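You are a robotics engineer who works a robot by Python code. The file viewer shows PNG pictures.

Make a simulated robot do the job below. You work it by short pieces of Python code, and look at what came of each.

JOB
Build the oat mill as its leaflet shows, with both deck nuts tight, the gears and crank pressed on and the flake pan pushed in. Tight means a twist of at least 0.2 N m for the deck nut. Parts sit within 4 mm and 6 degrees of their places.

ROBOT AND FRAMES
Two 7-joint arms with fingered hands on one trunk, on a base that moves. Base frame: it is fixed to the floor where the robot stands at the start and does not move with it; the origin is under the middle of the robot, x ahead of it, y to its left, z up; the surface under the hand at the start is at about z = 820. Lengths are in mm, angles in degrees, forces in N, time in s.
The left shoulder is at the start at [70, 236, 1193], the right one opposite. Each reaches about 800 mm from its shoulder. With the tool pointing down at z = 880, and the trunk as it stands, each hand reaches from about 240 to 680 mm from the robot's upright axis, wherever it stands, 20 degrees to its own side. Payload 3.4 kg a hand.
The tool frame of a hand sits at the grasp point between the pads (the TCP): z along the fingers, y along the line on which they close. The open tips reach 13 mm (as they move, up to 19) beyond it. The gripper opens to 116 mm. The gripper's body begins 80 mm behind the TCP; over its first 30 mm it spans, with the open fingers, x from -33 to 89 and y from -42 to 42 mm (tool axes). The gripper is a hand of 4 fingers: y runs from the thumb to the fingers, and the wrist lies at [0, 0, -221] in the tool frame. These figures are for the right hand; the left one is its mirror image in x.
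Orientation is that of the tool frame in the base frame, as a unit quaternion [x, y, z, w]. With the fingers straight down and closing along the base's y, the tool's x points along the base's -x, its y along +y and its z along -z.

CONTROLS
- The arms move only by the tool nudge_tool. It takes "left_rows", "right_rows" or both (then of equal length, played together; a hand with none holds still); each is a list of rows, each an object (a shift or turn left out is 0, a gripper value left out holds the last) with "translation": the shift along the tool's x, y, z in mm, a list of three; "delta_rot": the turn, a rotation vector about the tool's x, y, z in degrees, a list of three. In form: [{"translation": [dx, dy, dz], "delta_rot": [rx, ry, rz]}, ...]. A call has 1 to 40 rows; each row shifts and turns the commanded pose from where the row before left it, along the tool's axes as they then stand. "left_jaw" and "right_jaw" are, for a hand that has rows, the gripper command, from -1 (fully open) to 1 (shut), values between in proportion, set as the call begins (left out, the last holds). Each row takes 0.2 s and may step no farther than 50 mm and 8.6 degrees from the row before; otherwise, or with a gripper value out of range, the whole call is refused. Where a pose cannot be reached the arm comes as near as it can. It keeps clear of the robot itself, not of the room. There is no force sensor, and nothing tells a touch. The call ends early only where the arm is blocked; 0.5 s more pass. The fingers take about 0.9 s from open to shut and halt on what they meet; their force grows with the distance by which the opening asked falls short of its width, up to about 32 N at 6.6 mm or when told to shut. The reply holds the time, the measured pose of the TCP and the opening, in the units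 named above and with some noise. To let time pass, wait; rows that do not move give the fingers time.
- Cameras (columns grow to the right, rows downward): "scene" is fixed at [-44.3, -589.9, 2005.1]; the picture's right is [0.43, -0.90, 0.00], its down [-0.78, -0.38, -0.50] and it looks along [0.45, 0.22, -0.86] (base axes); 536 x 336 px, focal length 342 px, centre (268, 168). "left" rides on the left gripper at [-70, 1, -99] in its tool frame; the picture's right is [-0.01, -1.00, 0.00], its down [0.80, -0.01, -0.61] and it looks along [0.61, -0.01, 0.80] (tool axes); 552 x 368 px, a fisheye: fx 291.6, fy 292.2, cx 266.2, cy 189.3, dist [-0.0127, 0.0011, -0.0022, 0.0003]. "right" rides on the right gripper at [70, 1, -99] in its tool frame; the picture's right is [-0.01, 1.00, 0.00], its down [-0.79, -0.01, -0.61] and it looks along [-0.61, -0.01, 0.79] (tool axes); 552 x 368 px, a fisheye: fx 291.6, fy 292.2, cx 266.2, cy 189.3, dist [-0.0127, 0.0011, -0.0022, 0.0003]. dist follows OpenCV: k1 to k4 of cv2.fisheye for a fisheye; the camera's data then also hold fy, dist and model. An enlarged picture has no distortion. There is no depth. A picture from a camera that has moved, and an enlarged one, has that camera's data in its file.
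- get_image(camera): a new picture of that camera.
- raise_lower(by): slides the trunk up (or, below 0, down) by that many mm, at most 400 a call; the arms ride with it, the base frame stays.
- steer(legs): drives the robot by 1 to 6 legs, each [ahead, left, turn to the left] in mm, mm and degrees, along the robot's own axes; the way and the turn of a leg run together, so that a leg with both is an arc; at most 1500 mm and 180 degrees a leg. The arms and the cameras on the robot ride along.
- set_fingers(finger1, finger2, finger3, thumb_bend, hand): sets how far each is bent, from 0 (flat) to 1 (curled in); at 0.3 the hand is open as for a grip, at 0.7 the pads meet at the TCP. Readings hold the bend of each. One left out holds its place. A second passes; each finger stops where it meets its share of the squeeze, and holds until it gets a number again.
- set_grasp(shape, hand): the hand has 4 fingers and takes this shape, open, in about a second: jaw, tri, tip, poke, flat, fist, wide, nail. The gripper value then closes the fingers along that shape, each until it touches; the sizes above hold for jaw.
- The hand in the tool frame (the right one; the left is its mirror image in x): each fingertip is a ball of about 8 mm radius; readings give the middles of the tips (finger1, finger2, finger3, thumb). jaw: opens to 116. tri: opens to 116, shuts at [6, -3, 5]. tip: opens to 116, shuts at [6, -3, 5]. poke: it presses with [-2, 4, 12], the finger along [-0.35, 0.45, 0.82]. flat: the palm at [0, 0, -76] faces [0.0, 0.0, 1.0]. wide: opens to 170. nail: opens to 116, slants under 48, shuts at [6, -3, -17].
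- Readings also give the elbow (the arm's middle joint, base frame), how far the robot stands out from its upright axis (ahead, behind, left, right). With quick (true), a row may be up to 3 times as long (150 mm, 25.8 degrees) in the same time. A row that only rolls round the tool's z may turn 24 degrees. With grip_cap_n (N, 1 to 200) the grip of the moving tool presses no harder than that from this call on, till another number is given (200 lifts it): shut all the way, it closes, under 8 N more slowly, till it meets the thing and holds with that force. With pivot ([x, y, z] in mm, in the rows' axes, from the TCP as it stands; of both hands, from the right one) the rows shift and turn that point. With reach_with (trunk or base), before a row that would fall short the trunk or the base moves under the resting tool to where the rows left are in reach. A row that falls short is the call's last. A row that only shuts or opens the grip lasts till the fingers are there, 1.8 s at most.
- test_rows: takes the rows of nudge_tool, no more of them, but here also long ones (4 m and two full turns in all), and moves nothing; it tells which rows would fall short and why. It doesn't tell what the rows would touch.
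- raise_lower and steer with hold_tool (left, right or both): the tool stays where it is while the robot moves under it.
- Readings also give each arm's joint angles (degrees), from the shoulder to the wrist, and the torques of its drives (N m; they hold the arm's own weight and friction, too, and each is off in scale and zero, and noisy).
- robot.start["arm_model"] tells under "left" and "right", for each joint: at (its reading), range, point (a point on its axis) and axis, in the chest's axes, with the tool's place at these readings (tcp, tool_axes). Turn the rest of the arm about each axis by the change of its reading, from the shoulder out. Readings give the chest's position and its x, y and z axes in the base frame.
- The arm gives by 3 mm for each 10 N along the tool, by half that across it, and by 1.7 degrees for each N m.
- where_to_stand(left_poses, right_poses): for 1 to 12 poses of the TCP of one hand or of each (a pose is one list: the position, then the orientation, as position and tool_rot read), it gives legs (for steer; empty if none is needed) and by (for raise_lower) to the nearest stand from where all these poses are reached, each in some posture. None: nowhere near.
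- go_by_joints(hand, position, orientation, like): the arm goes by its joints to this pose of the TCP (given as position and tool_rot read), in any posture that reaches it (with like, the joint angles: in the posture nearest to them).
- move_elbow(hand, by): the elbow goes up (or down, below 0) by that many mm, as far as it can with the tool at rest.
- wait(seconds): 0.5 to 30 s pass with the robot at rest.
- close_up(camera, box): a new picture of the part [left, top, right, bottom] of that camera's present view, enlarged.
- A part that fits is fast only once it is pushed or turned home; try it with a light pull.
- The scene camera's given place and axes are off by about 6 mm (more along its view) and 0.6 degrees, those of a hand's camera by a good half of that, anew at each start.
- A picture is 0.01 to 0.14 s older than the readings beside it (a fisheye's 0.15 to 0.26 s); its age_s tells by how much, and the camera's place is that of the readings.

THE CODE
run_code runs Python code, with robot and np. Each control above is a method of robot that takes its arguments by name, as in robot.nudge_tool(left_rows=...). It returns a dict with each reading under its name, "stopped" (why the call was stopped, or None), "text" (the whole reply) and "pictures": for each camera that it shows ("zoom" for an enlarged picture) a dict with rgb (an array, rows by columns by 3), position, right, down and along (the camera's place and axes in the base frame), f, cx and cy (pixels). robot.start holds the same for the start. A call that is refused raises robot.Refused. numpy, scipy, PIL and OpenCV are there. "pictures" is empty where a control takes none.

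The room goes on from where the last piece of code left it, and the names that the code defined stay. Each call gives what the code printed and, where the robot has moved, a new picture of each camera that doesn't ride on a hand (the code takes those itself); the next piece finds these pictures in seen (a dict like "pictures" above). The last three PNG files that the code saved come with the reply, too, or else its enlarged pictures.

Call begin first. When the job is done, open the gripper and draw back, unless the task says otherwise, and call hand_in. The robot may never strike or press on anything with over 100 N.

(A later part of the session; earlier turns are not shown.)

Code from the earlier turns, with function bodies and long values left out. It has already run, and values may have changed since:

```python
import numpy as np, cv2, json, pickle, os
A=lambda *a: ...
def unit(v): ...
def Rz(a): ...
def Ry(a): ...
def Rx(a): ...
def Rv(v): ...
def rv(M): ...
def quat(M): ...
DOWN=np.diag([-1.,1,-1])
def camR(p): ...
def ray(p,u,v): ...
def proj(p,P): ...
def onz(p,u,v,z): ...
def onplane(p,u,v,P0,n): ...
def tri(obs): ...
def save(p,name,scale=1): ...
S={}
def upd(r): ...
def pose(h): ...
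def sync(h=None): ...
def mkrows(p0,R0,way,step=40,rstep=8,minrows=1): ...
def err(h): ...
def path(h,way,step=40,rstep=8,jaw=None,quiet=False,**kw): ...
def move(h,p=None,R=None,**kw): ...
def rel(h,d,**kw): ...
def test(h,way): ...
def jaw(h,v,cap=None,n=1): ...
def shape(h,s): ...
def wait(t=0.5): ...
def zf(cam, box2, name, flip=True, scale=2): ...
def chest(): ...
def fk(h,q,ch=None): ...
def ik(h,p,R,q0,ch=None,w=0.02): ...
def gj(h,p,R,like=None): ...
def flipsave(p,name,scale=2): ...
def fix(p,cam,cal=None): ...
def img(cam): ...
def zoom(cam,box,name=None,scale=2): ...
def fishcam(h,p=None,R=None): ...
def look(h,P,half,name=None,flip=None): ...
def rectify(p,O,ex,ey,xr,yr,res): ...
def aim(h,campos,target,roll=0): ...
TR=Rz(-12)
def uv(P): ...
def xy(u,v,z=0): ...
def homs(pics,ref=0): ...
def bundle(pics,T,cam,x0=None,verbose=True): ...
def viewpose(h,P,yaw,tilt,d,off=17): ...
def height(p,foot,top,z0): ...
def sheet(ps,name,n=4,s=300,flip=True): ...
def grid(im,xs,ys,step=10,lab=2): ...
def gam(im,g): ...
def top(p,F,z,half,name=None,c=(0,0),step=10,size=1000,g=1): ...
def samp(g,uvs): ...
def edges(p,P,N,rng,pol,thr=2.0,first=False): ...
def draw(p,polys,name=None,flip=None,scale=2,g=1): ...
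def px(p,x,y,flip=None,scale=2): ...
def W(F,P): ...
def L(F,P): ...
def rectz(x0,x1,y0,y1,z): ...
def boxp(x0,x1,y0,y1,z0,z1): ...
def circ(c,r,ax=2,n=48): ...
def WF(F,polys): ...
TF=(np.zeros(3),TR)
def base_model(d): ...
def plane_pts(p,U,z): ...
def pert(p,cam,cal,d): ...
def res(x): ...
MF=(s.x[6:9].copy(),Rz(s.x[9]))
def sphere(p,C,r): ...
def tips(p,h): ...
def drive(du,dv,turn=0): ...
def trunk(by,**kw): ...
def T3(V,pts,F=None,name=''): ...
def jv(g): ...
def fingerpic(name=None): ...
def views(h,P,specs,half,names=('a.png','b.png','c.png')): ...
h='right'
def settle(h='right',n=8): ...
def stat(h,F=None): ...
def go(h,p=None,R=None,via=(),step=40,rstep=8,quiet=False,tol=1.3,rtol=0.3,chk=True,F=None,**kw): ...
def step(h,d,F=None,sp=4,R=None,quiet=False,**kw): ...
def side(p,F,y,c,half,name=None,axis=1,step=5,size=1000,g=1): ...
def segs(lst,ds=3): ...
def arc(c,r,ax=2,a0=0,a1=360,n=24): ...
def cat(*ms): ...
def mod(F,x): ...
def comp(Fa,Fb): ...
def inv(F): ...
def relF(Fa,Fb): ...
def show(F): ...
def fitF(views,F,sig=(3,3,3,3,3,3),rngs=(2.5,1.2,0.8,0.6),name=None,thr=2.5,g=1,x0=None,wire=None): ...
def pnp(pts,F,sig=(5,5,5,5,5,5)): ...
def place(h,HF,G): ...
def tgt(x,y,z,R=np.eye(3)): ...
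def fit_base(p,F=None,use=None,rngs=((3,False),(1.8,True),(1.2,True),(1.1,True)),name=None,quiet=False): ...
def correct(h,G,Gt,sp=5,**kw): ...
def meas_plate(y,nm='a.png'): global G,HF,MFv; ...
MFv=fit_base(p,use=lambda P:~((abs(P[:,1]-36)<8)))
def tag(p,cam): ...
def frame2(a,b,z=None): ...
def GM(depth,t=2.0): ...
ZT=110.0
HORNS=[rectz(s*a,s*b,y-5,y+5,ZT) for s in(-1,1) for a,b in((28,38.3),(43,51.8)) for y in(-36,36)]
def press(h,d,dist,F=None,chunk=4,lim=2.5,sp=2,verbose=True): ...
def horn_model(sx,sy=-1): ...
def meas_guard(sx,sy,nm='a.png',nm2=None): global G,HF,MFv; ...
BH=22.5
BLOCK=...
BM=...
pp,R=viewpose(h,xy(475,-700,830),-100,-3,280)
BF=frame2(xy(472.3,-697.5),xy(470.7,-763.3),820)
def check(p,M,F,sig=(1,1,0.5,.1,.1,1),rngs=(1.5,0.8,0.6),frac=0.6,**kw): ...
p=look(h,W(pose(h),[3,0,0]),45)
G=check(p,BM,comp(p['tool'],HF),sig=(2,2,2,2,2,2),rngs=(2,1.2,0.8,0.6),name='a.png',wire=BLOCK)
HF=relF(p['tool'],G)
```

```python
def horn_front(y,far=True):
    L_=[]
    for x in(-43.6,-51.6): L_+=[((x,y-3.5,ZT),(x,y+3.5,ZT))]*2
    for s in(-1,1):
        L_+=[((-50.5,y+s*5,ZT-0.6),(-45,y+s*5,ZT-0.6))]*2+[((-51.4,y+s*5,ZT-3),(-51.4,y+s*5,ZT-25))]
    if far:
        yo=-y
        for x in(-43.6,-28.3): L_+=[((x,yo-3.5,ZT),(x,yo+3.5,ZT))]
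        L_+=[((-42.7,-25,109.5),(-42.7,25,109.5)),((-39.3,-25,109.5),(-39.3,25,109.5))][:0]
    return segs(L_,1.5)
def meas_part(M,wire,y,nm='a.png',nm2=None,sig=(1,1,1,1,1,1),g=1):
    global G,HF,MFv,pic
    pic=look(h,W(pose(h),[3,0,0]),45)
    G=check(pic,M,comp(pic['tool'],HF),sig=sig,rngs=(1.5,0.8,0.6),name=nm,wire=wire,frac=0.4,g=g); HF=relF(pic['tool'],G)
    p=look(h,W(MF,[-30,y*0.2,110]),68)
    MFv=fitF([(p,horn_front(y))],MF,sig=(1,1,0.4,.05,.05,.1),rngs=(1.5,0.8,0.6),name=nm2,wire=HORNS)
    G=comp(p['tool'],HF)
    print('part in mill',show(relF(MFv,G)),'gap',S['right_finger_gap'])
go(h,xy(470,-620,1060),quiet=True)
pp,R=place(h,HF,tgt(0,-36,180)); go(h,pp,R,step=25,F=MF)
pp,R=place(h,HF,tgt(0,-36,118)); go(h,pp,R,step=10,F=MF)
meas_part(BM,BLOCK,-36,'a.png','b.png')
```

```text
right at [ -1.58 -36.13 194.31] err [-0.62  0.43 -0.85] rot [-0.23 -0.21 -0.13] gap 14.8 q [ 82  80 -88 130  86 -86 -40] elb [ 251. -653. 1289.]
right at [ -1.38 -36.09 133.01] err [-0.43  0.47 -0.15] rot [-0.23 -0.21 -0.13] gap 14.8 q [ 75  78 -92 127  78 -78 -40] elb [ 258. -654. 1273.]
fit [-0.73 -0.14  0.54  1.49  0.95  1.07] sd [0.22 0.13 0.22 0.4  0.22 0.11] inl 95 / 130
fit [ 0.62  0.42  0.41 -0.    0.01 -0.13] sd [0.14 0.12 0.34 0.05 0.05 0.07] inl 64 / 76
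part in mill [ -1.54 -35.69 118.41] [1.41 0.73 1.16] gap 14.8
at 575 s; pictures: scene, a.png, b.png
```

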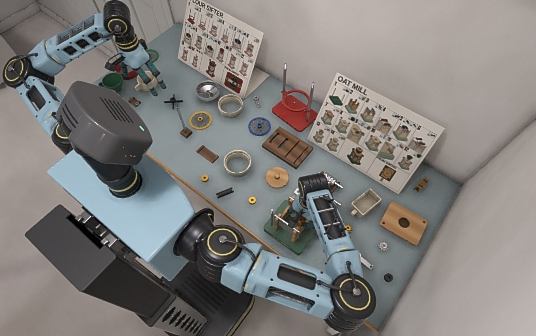

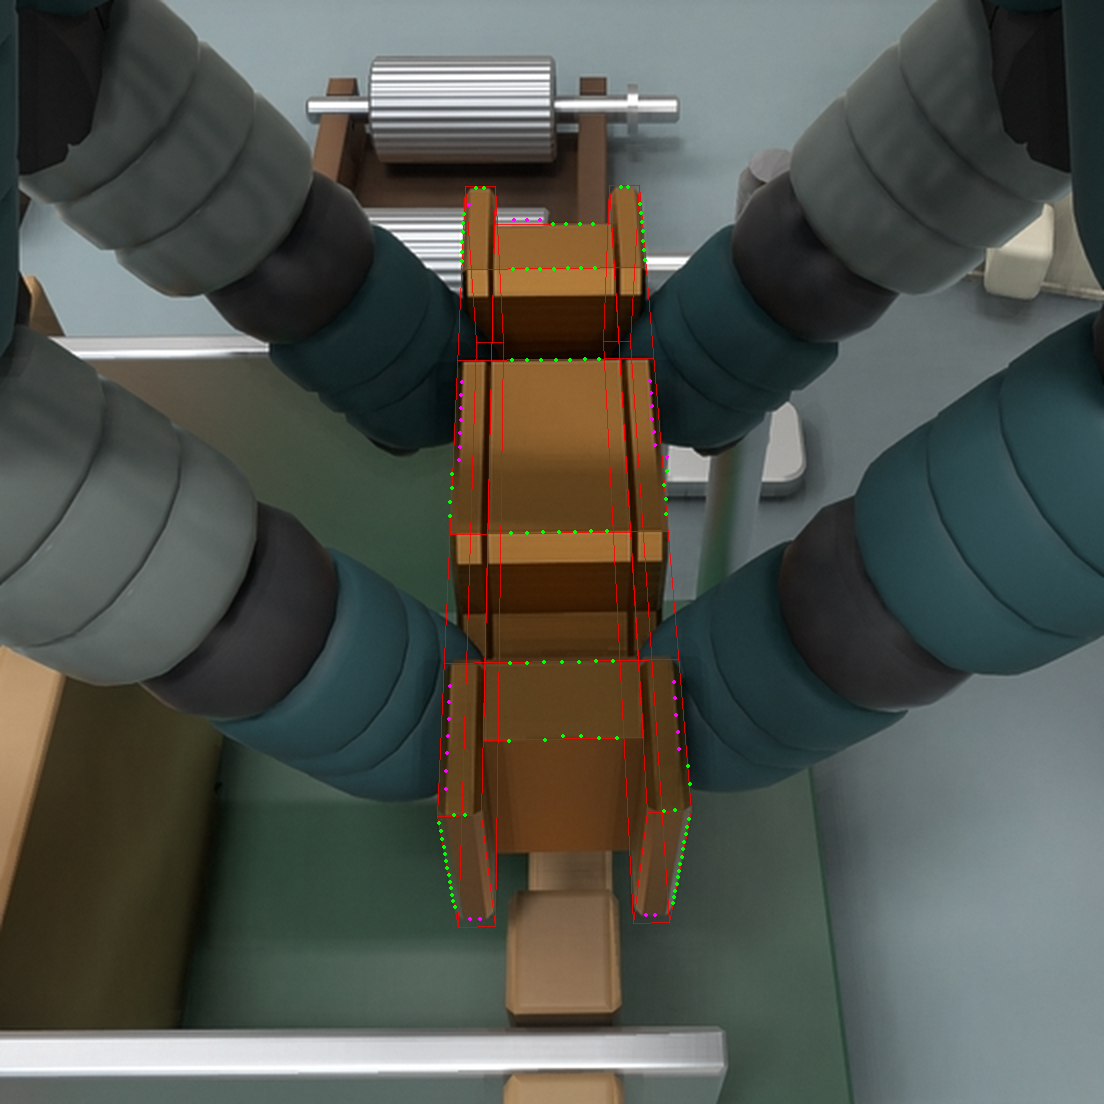

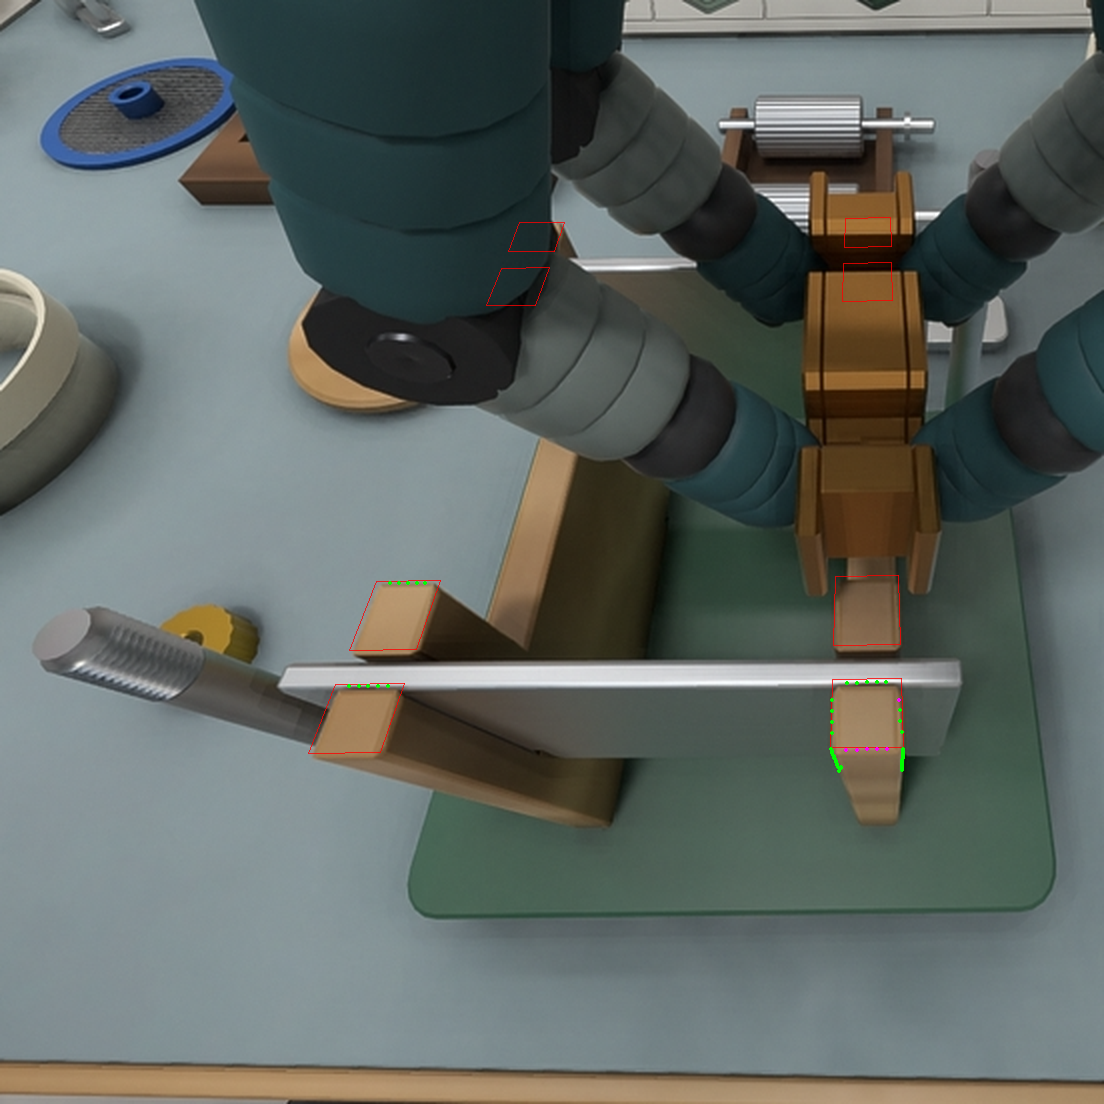

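```python
def horn_front(y):
    L_=[]
    for x in(-28.3,-38.2,-51.7): L_+=[((x,y-3.5,ZT),(x,y+3.5,ZT))]*2
    for s in(-1,1):
        L_+=[((-50.5,y+s*5,ZT-0.6),(-45,y+s*5,ZT-0.6)),((-37,y+s*5,ZT-0.6),(-33,y+s*5,ZT-0.6))]*2
    for x in(-43.6,-28.3): L_+=[((x,-y-3.5,ZT),(x,-y+3.5,ZT))]
    return segs(L_,1.5)
BM=cat(BM,segs([((x0,s*5.9,BH),(x1,s*5.9,BH)) for s in(-1,1) for x0,x1 in((-27,-22),(-8,8),(22,27))][:0]+[((-26.8,-4.5,0),(-26.8,4.5,0))],1.5))
correct(h,G,comp(MFv,(A(0,-36,112.5),np.eye(3))),sp=3)
meas_part(BM,BLOCK,-36,'a.png','b.png')
```

```text
fit [ 0.29  0.14 -0.5   0.3  -0.45 -0.29] sd [0.16 0.12 0.16 0.37 0.18 0.11] inl 122 / 137
fit [ 0.19  0.24 -0.26  0.02 -0.   -0.21] sd [0.14 0.13 0.31 0.05 0.05 0.08] inl 49 / 68
part in mill [  1.42 -36.15 111.64] [ 0.3   0.   -0.16] gap 13.9
at 577 s; pictures: scene, a.png, b.png
```

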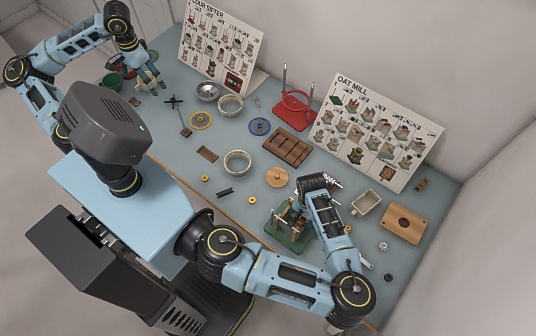

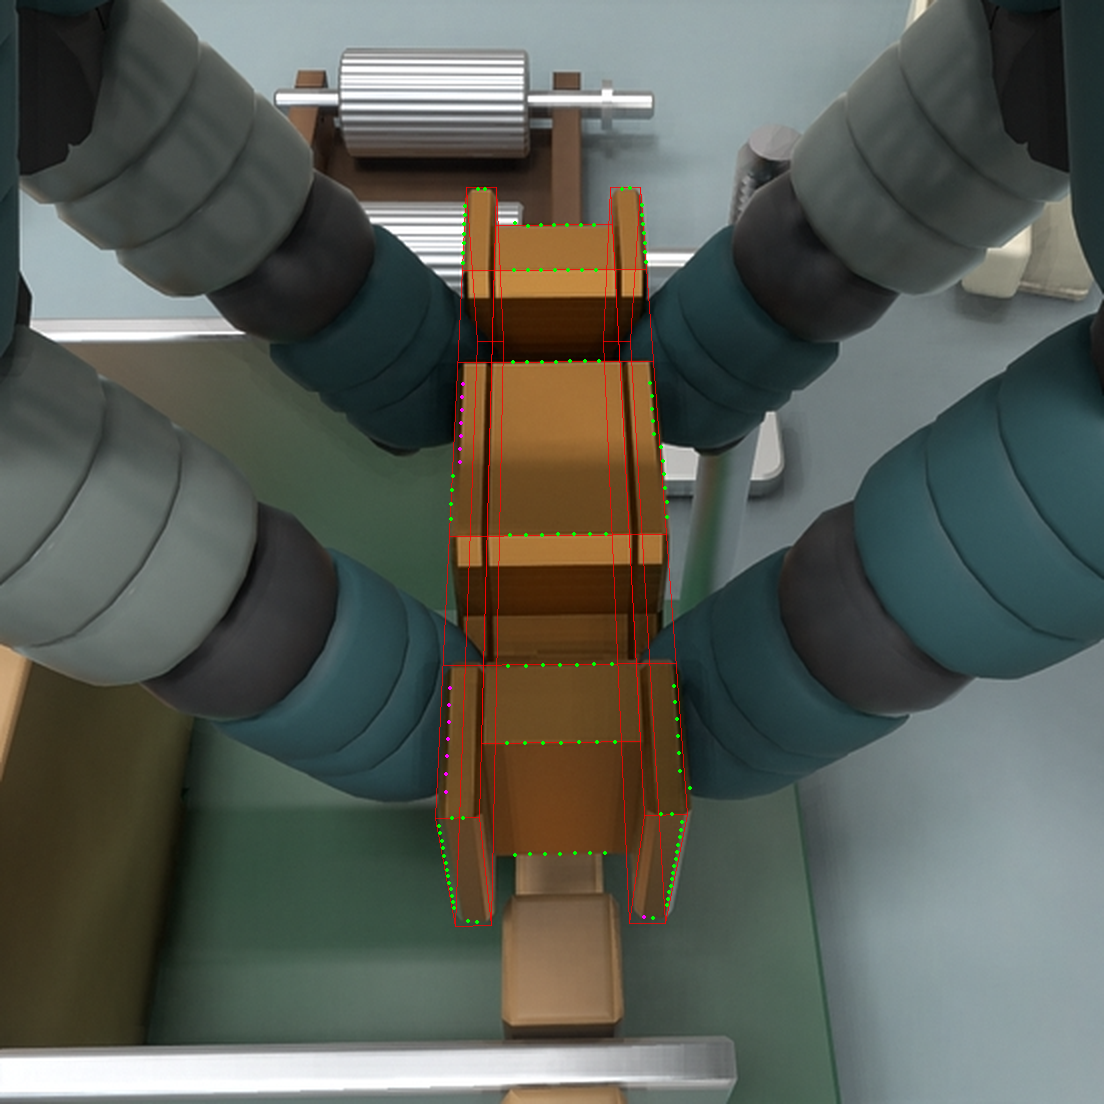

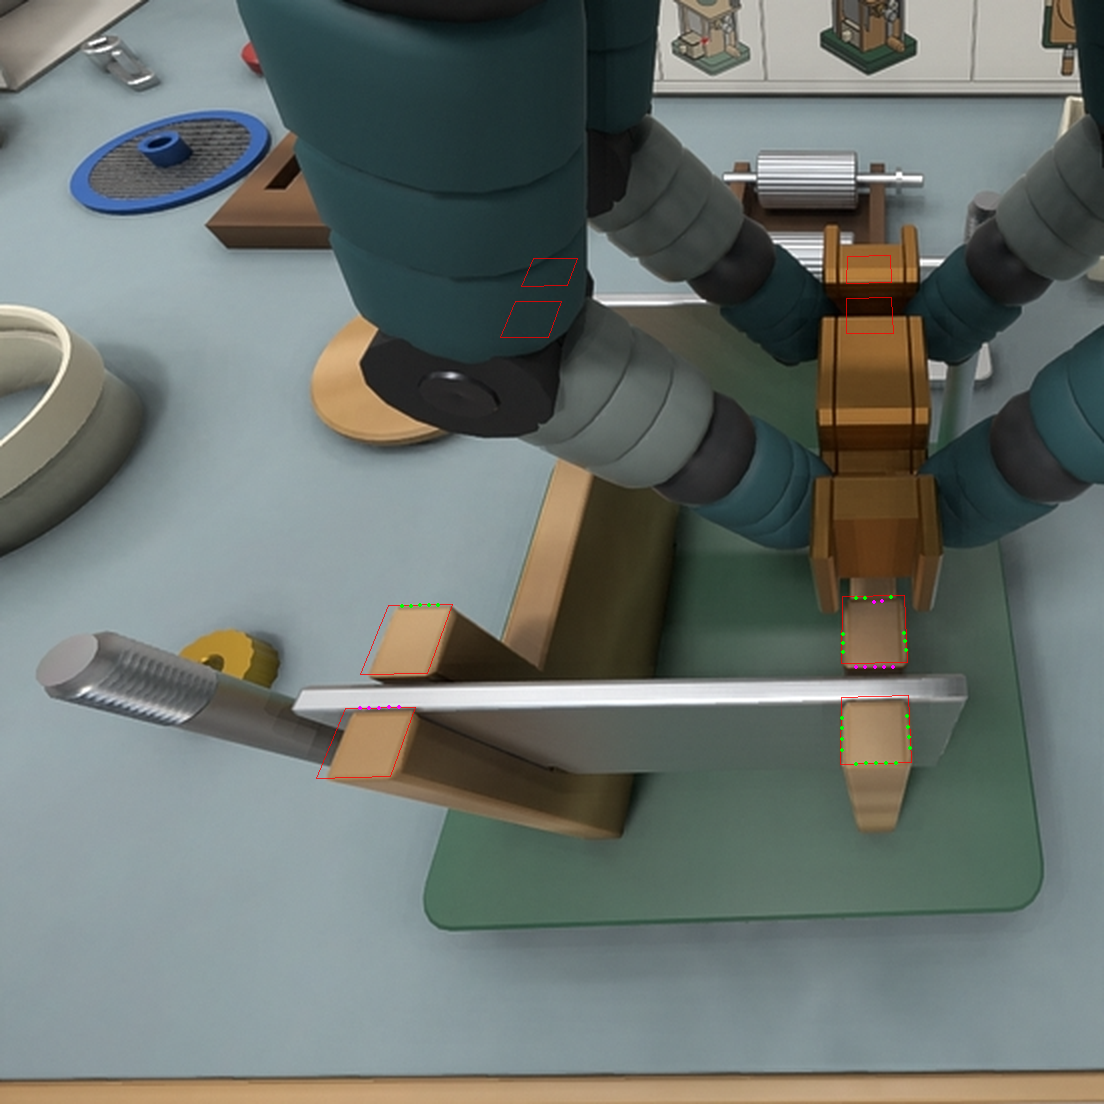

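```python
def lagz(): return err(h)[0][2]
def seat_try(M,wire,y,zin,tries=4,g=1):
    for i in range(tries):
        c=L(MFv,G[0])
        if c[2]<zin-1.3: return True
        lag=max(lagz(),0)
        if c[2]<zin+0.8:   # touching: keep a light preload and slide
            step(h,[-1.3*c[0],1.2*(y-c[1]),lag-2.2],MF,sp=0.7)
        else:
            step(h,[-c[0],y-c[1],0],MF,sp=1,quiet=True); step(h,[0,0,-(c[2]-zin)-2.5],MF,sp=1)
        meas_part(M,wire,y,'a.png',g=g)
    return L(MFv,G[0])[2]<zin-1.3
print(seat_try(BM,BLOCK,-36,110,3))
```

```text
right at [ -0.44 -35.69 122.91] err [ 0.59  0.68 -0.21] rot [-0.12  0.23  0.1 ] gap 13.8
fit [ 0.19  0.06 -0.13  0.2  -0.42 -0.07] sd [0.15 0.13 0.17 0.38 0.19 0.11] inl 115 / 137
fit [ 0.94 -0.24 -0.89  0.02 -0.   -0.12] sd [0.16 0.13 0.33 0.05 0.05 0.08] inl 60 / 68
part in mill [ -0.12 -35.8  108.47] [ 0.5  -0.46 -0.21] gap 13.8
True
at 580 s; pictures: scene, a.png
```

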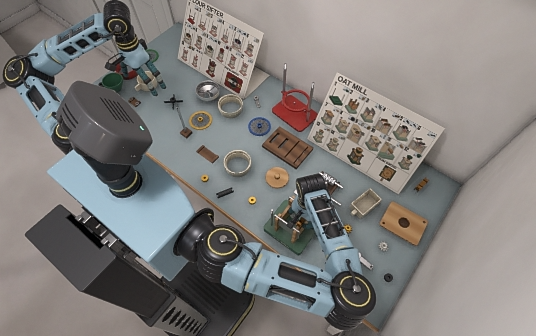

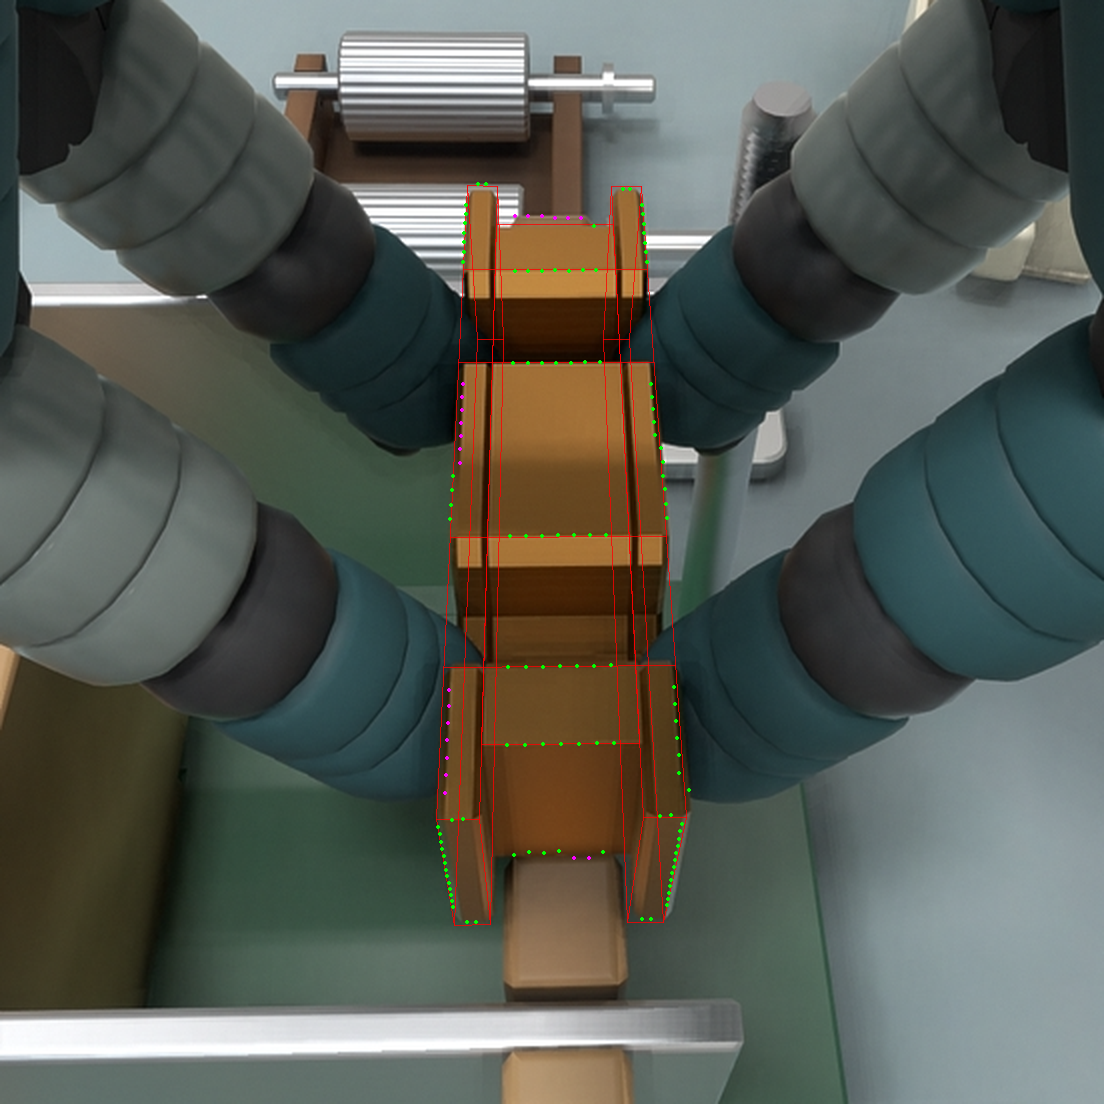

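```python
press(h,[0,0,-1],38,chunk=3,lim=2.5,sp=1.5)
print(L(MF,comp(pose(h),HF)[0]))
if L(MF,comp(pose(h),HF)[0])[2]<77:
    step(h,[0,0,max(0,lagz()-0.5)],MF,sp=2)
    jaw(h,jv(26))
    step(h,[0,0,45],MF,sp=6); step(h,[0,0,50],MF,sp=25,quiet=True)
    p=look(h,W(MF,[0,-20,95]),65)
    G=fitF([(p,BM)],tgt(0,-36,74.5),sig=(1,1,1,1,1,1),rngs=(1.5,0.8,0.6),name='a.png',wire=BLOCK); print(show(relF(MF,G)))
```

```text
pressed 27 lags [-0.1, 0.3, -0.1, -0.4, 2.3, 0.9, 1.3, 2.3, 5.9]
right at [ -1.4  -35.48 101.81] err [-0.37  0.89  5.69] rot [-0.15 -0.69 -0.01] gap 13.3
[ -0.33 -35.27  86.57]
at 588 s; pictures: scene
```

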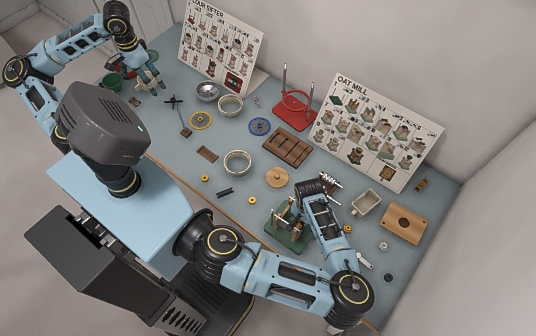

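```python
print(S['right_fingertips'],S['right_joint torques'])
p=look(h,W(pose(h),[3,0,0]),55,'a.png')
step(h,[0,0,5],MF,sp=2)
p=look(h,W(pose(h),[3,0,0]),55,'b.png')
look('scene',W(MF,[0,-20,100]),110,'c.png')
```

```text
[[18.8, 13.3, 3.6], [-18.1, 8.9, 1.8], [-18.7, -7.9, 2.7], [17.5, -14.0, 4.2]] [2.88, 1.24, 2.6, -0.49, 0.13, -0.08, 0.15]
right at [  0.7  -35.77 102.91] err [1.73 0.6  1.79] rot [ 0.03 -0.22  0.1 ] gap 13.3
at 590 s; pictures: scene, a.png, b.png, c.png
```

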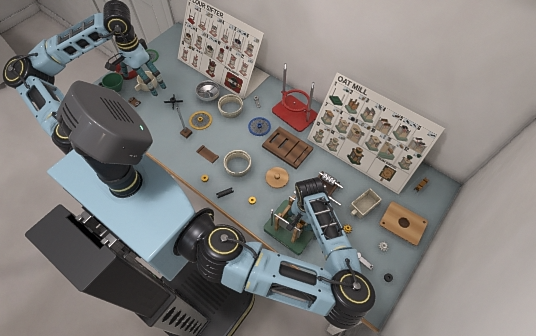

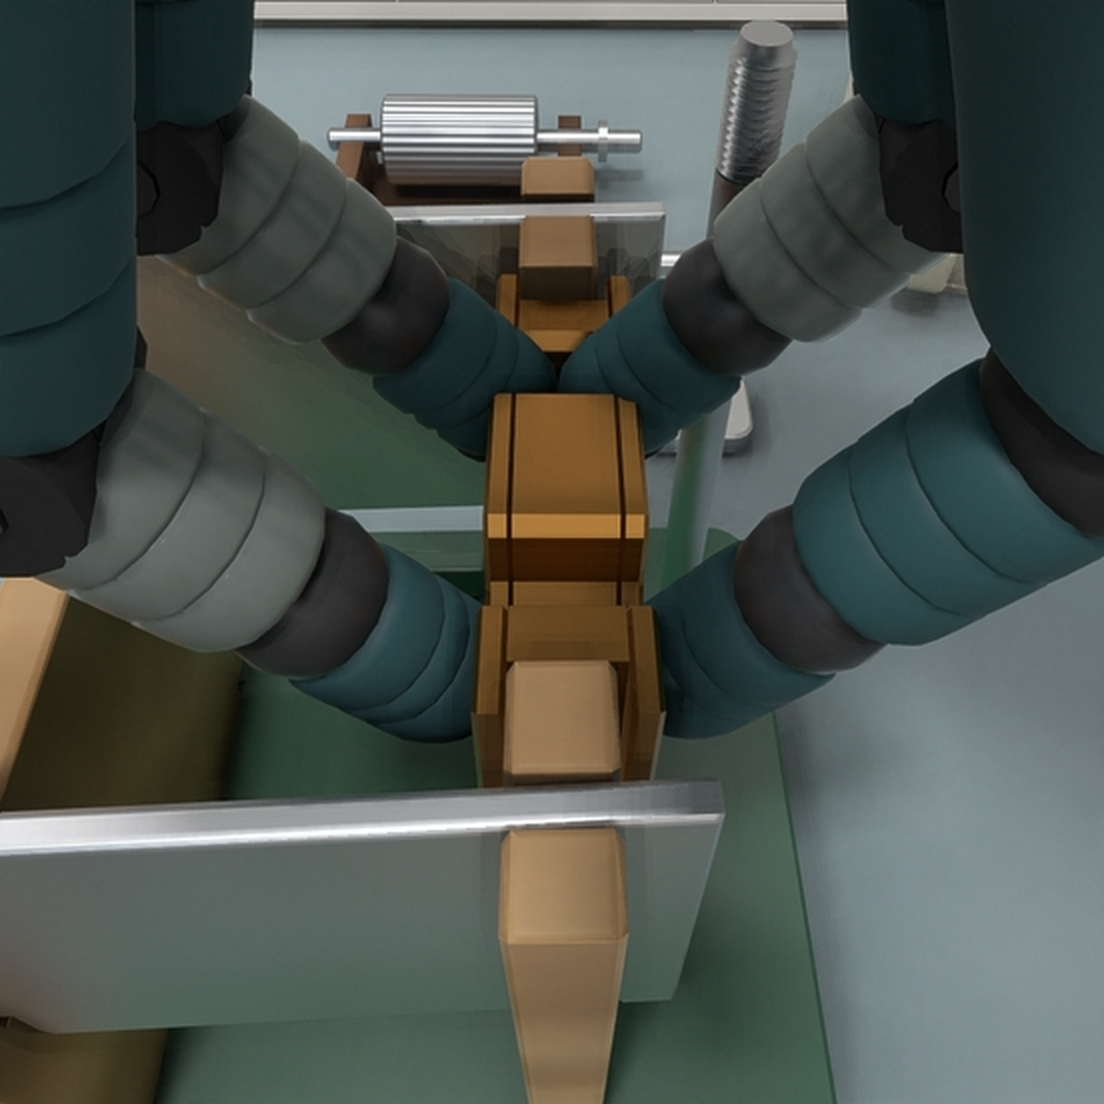

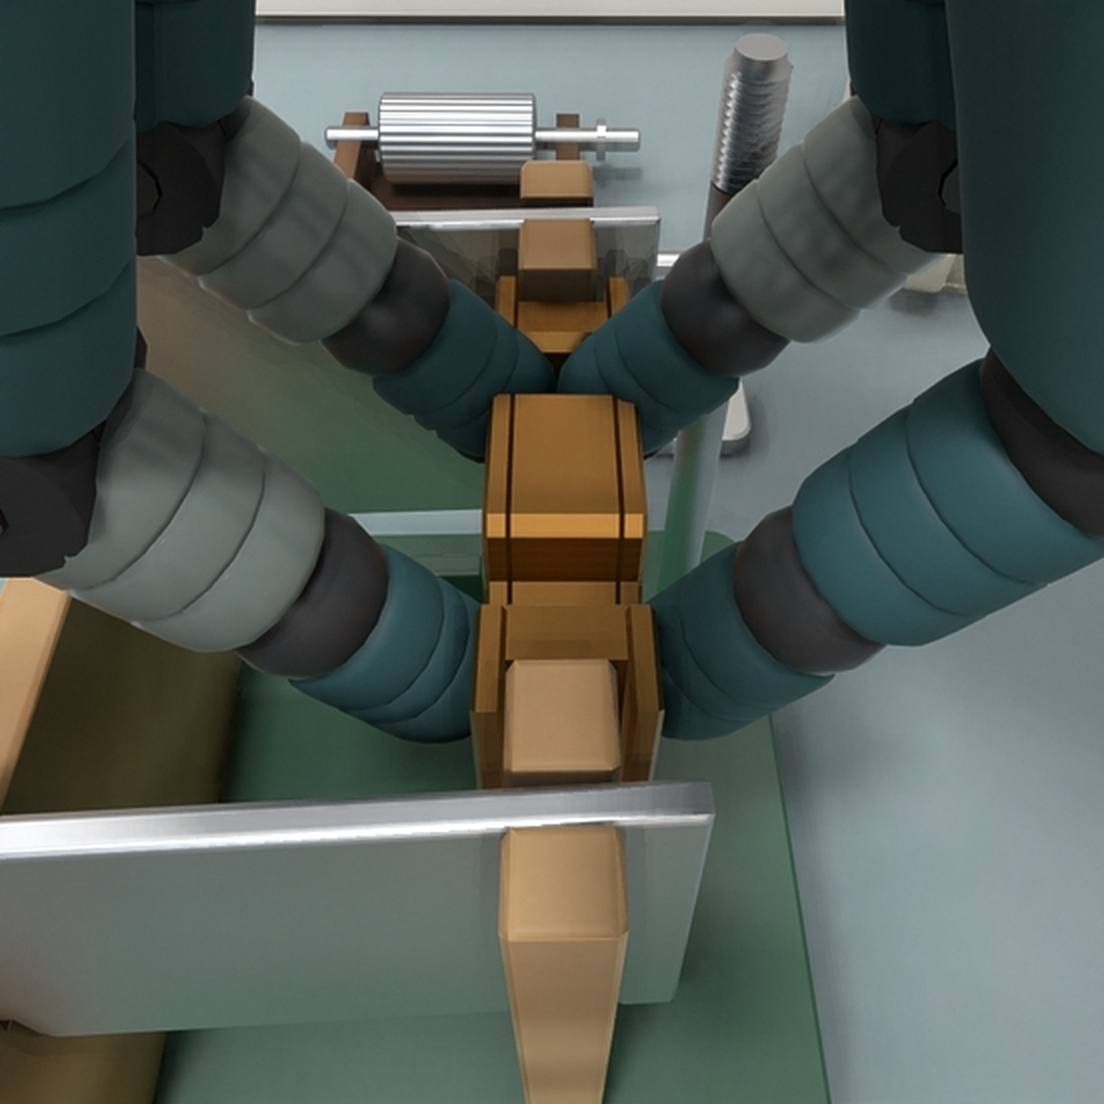

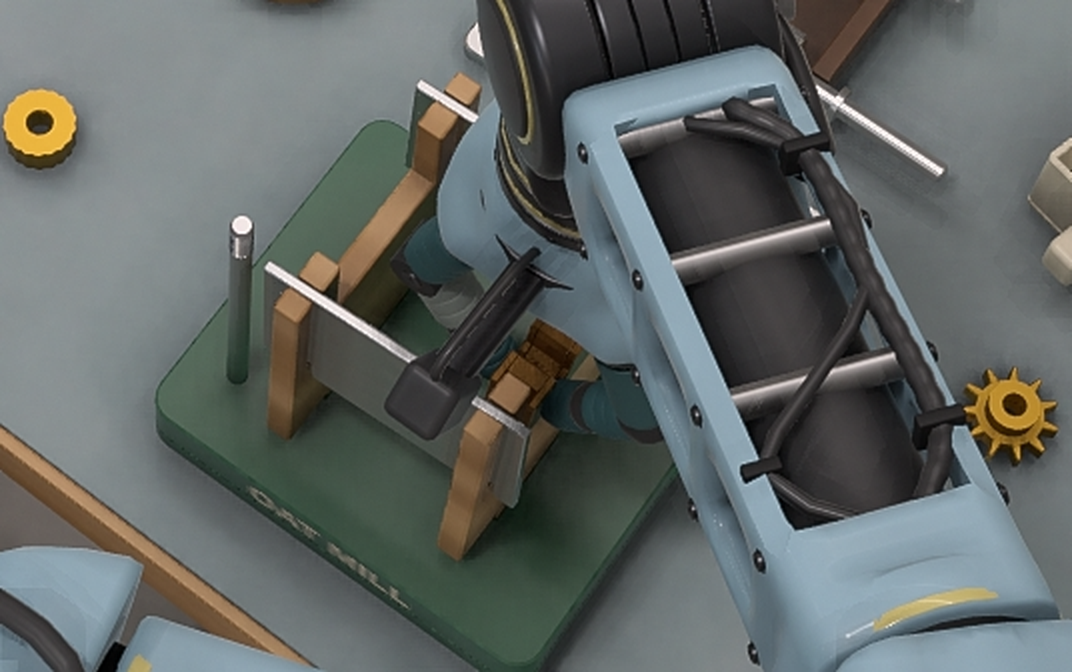

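```python
jaw(h,jv(28),n=3); wait(0.5)
step(h,[0,0,35],MF,sp=6)
p=look(h,W(MF,[0,-25,95]),55)
G=fitF([(p,BM)],tgt(0,-36,74.5),sig=(1,1,3,1,2,1),rngs=(2.5,1.5,0.8,0.6),name='a.png',wire=BLOCK); print(show(relF(MF,G)))
```

```text
right gap 29.2 tips [[19.2, 21.7, 3.5], [-19.1, 22.0, 3.7], [-18.7, -22.2, 5.1], [17.6, -22.3, 3.8]]
right at [  1.49 -36.62 136.31] err [ 2.52 -0.25  0.19] rot [-0.01  0.24  0.21] gap 29.2
fit [ 2.23 -0.98 -3.26  0.88 -1.   -0.24] sd [0.23 0.13 0.31 0.35 0.33 0.12] inl 88 / 137
[  2.23 -36.98  71.24] [ 0.88 -1.   -0.24]
at 594 s; pictures: scene, a.png
```

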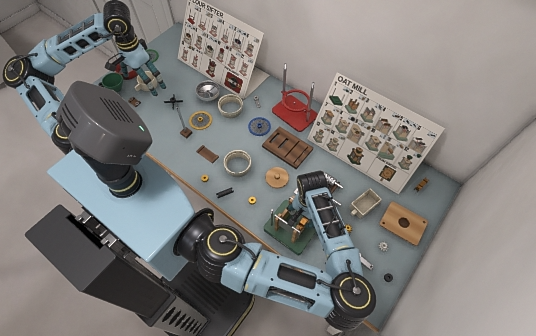

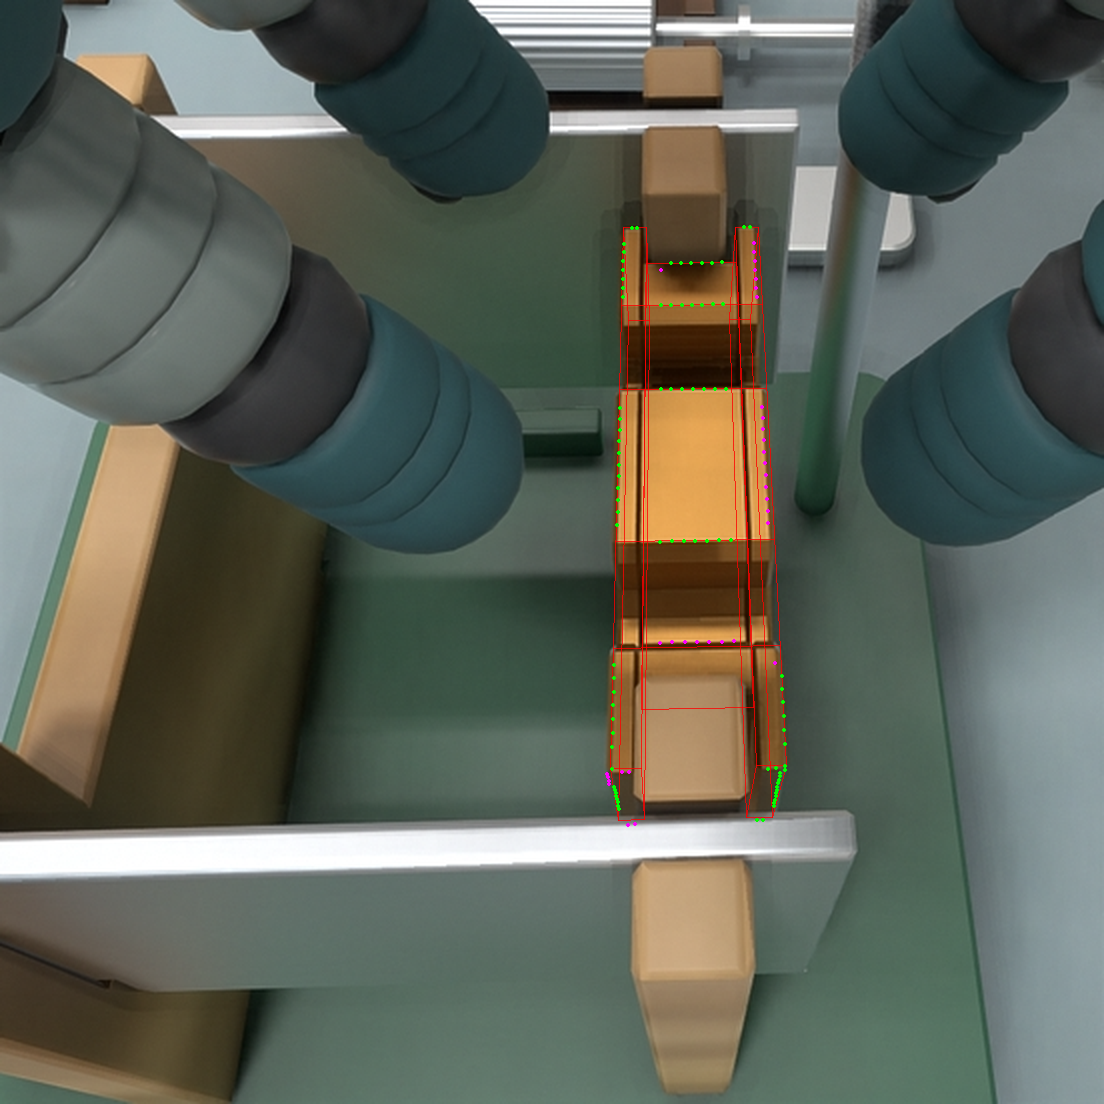

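```python
step(h,[0,0,100],MF,sp=25,quiet=True)
jaw(h,-1)
go(h,xy(560,-560,1080),TR@DOWN,quiet=True)
drive(110,-35)
B2=xy(931,-685,830)
cV=views(h,B2,[(0,15,400)],140,names=('a.png',))
print(S['stands out'])
go('left',xy(640,60,1100),TR@Rz(60)@Ry(55)@DOWN)
pl=img('left'); flipsave(pl,'b.png')
```

```text
right gap 114.9 tips [[19.5, 66.0, 5.0], [-18.9, 66.2, 3.9], [-19.1, -66.4, 3.9], [18.5, -65.9, 3.8]]
robot uv [ 214.76 -187.44] -12.7 stands out [503.0, 263.0, 572.0, 556.0] right [ 667.68 -596.82 1078.3 ] left [ 570.52  161.34 1201.9 ]
right at [ 791.35 -682.79 1078.9 ] err [0.38 0.55 1.48] rot [-0.05 -0.02  0.07] gap 115.3 q [ 82  63 -78  65  84 -77 -89] elb [ 428. -660. 1282.]
[612.0, 263.0, 572.0, 566.0]
left at [ 640.86   59.85 1100.3 ] err [ 0.86 -0.15  0.3 ] rot [-0.06  0.12  0.02] gap 116.2 q [ 71  63 -76  80 -44  98 -12] elb [ 430.  277. 1258.]
at 613 s; pictures: scene, a.png, b.png
```

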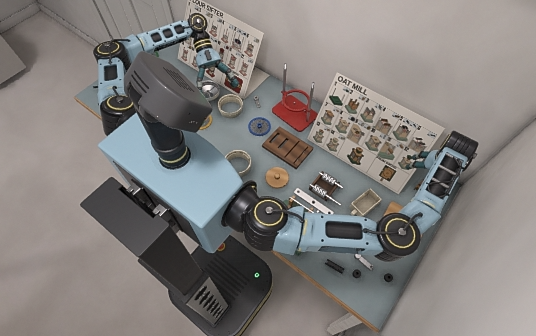

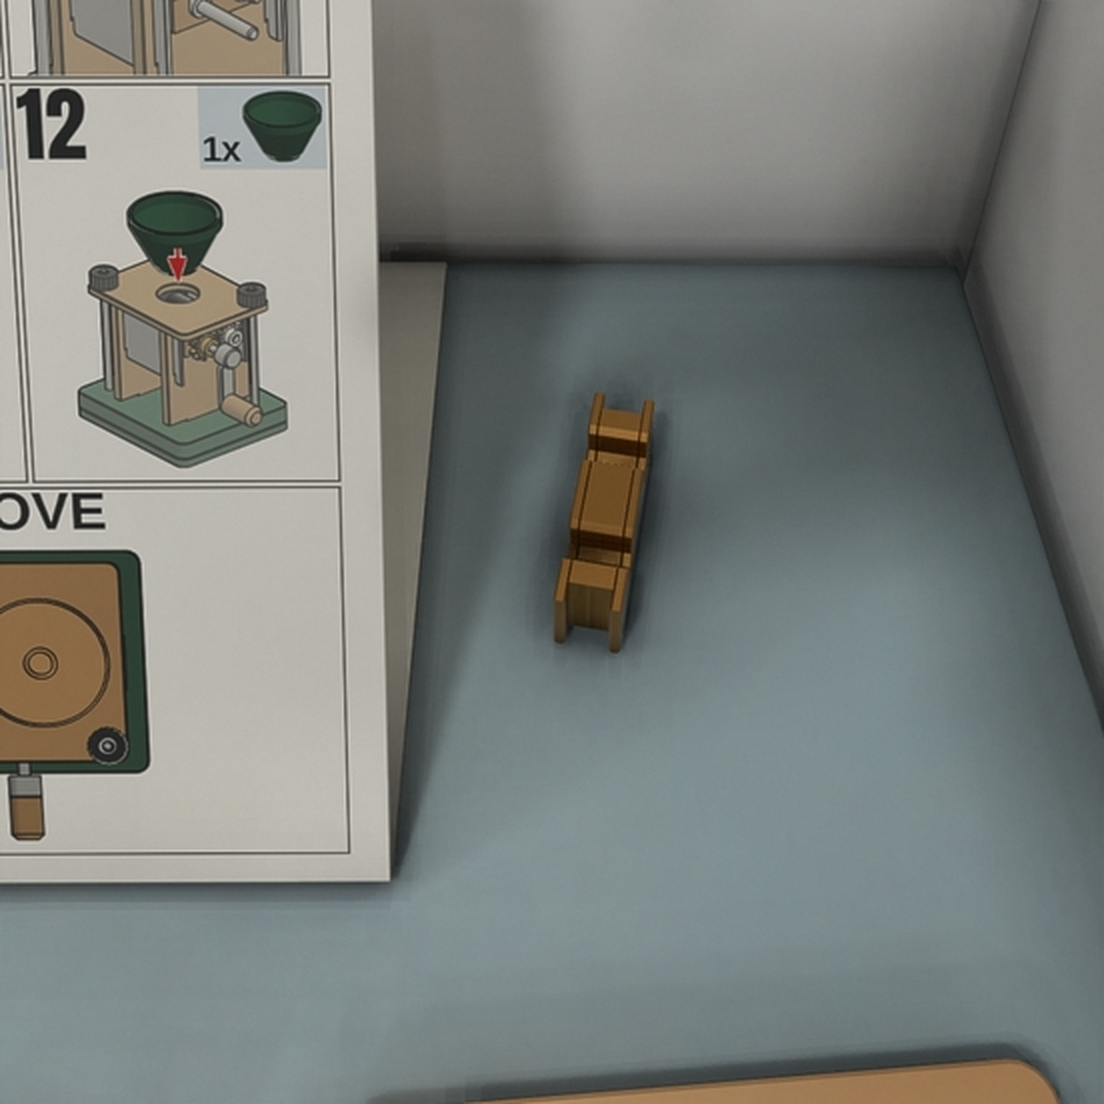

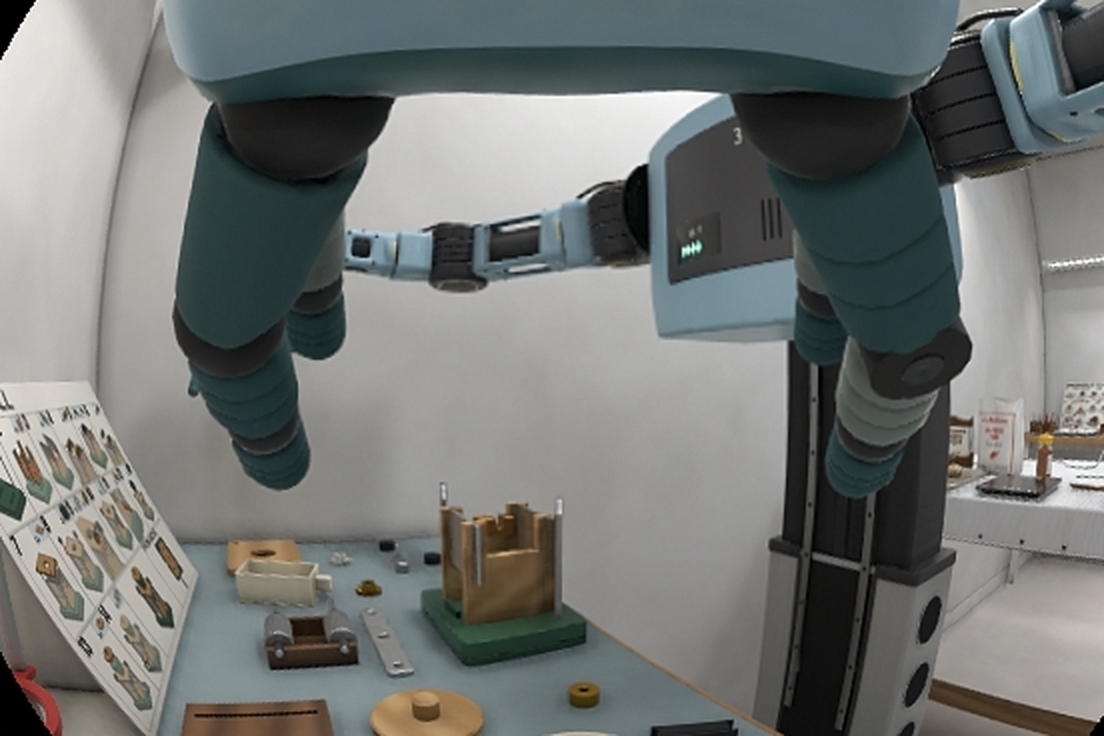

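```python
p=cV[0]
for nm,(x,y,z) in dict(leaf_br=(390,881,821),leaf_back=(445,263,822),corner=(957,267,820),bl_nl=(559,600,842.5),bl_nr=(617,612,842.5),bl_fl=(598,396,842.5),bl_fr=(649,402,842.5)).items(): print(nm,uv(onz(*px(p,x,y),z)))
sc=img('scene'); print('leaf top right',uv(onplane(sc,889/2,257/2,xy(0,-632,0),TR[:,1])))
print('chest bottom',uv(onplane(*px(pl,660,338),xy(0,-187-150,0),TR[:,1])), 'column',uv(onplane(*px(pl,770,545),xy(0,-187-90,0),TR[:,1])))
BF=frame2((onz(*px(p,559,600),842.5)+onz(*px(p,617,612),842.5))/2,(onz(*px(p,598,396),842.5)+onz(*px(p,649,402),842.5))/2,820); print(uv(BF[0]),rv(BF[1]))
q0=S['right_joint angles']
for ru,rvv,cz in [(330,-190,1250),(370,-190,1250),(370,-190,1200),(400,-190,1293)]:
    ch=(xy(ru,rvv,cz),TR)
    for z in(16,150):
        q,e=ik('right',W(BF,[0,0,z]),BF[1]@DOWN,q0,ch); pts=fk('right',q,ch)[2]; print(ru,cz,z,round(e,1),q.round(),uv(pts[3]).round(),uv(pts[5]).round())
```

```text
leaf_br [ 824.11 -645.56  821.  ]
leaf_back [1015.63 -646.28  822.  ]
corner [1014.2  -822.53  820.  ]
bl_nl [ 879.87 -684.55  842.5 ]
bl_nr [ 876.55 -699.04  842.5 ]
bl_fl [ 943.01 -696.31  842.5 ]
bl_fr [ 940.76 -710.99  842.5 ]
leaf top right [ 969.51 -632.   1098.17]
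chest bottom [ 303.14 -337.   1147.07] column [ 177.78 -277.    906.27]
[ 910.05 -697.72  820.  ] [  0.     0.   -22.55]
330 1250 16 20.8 [  67.   32.  -78.   11.   86.  -66. -102.] [ 627. -547. 1161.] [ 881. -682. 1061.]
330 1250 150 2.6 [  82.   34.  -80.   12.   83.  -84. -102.] [ 638. -554. 1223.] [ 906. -696. 1192.]
370 1250 16 0.1 [  65.   37.  -78.   18.   87.  -71. -101.] [ 654. -567. 1159.] [ 910. -698. 1058.]
370 1250 150 0.0 [ 78.  55. -81.  49.  86. -85. -86.] [ 613. -633. 1219.] [ 910. -698. 1192.]
370 1200 16 0.0 [ 69.  49. -81.  38.  87. -76. -91.] [ 628. -611. 1135.] [ 910. -698. 1058.]
370 1200 150 0.0 [ 84.  57. -80.  51.  85. -91. -86.] [ 611. -637. 1187.] [ 910. -698. 1192.]
400 1293 16 0.0 [ 58.  45. -80.  31.  89. -65. -95.] [ 653. -597. 1187.] [ 910. -698. 1058.]
400 1293 150 0.0 [ 72.  62. -82.  59.  87. -79. -83.] [ 615. -653. 1251.] [ 910. -698. 1192.]
at 613 s; pictures: none, as the robot has not moved
```

```python
go('left',xy(520,170,1220),TR@Rz(180)@DOWN,quiet=True)
go(h,xy(620,-680,1170),TR@DOWN,quiet=True)
jaw(h,jv(27))
trunk(-95)
drive(150,0)
Rb=BF[1]@Rx(6)@DOWN; print(uv(-Rb[:,2]))
go(h,W(BF,[-70,-30,130]),Rb,step=20,F=BF); print(S['stands out'])
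p=look(h,W(BF,[0,0,15]),45)
G=check(p,BM,BF,sig=(2,2,0.5,.1,.1,2),rngs=(2.5,1.5,0.8,0.6),name='b.png',wire=BLOCK)
look('scene',W(BF,[-30,0,150]),220,'a.png')
```

```text
right gap 25.3 tips [[19.2, 19.3, 4.4], [-19.7, 18.8, 3.8], [-18.8, -19.9, 4.5], [19.0, -19.6, 5.0]]
chest [ 214.59 -189.02 1198.6 ] right [ 619.86 -681.11 1076.5 ] left [ 518.19  171.38 1125.8 ]
robot uv [ 359.56 -188.05] -12.2 stands out [450.0, 263.0, 576.0, 564.0] right [ 769.06 -679.86 1074.7 ] left [ 665.45  170.69 1125.3 ]
[-0.02 -0.1   0.99]
right at [-69.86 -30.97 129.2 ] err [ 0.14 -0.97 -0.8 ] rot [-0.05 -0.08  0.01] gap 26.8 q [ 75  74 -75  70  92 -88 -85] elb [ 530. -681. 1182.]
[515.0, 263.0, 576.0, 588.0]
fit [ 1.48 -0.22 -0.53 -0.02 -0.03 -0.2 ] sd [0.2  0.08 0.28 0.1  0.09 0.09] inl 124 / 137
at 633 s; pictures: scene, b.png, a.png
```

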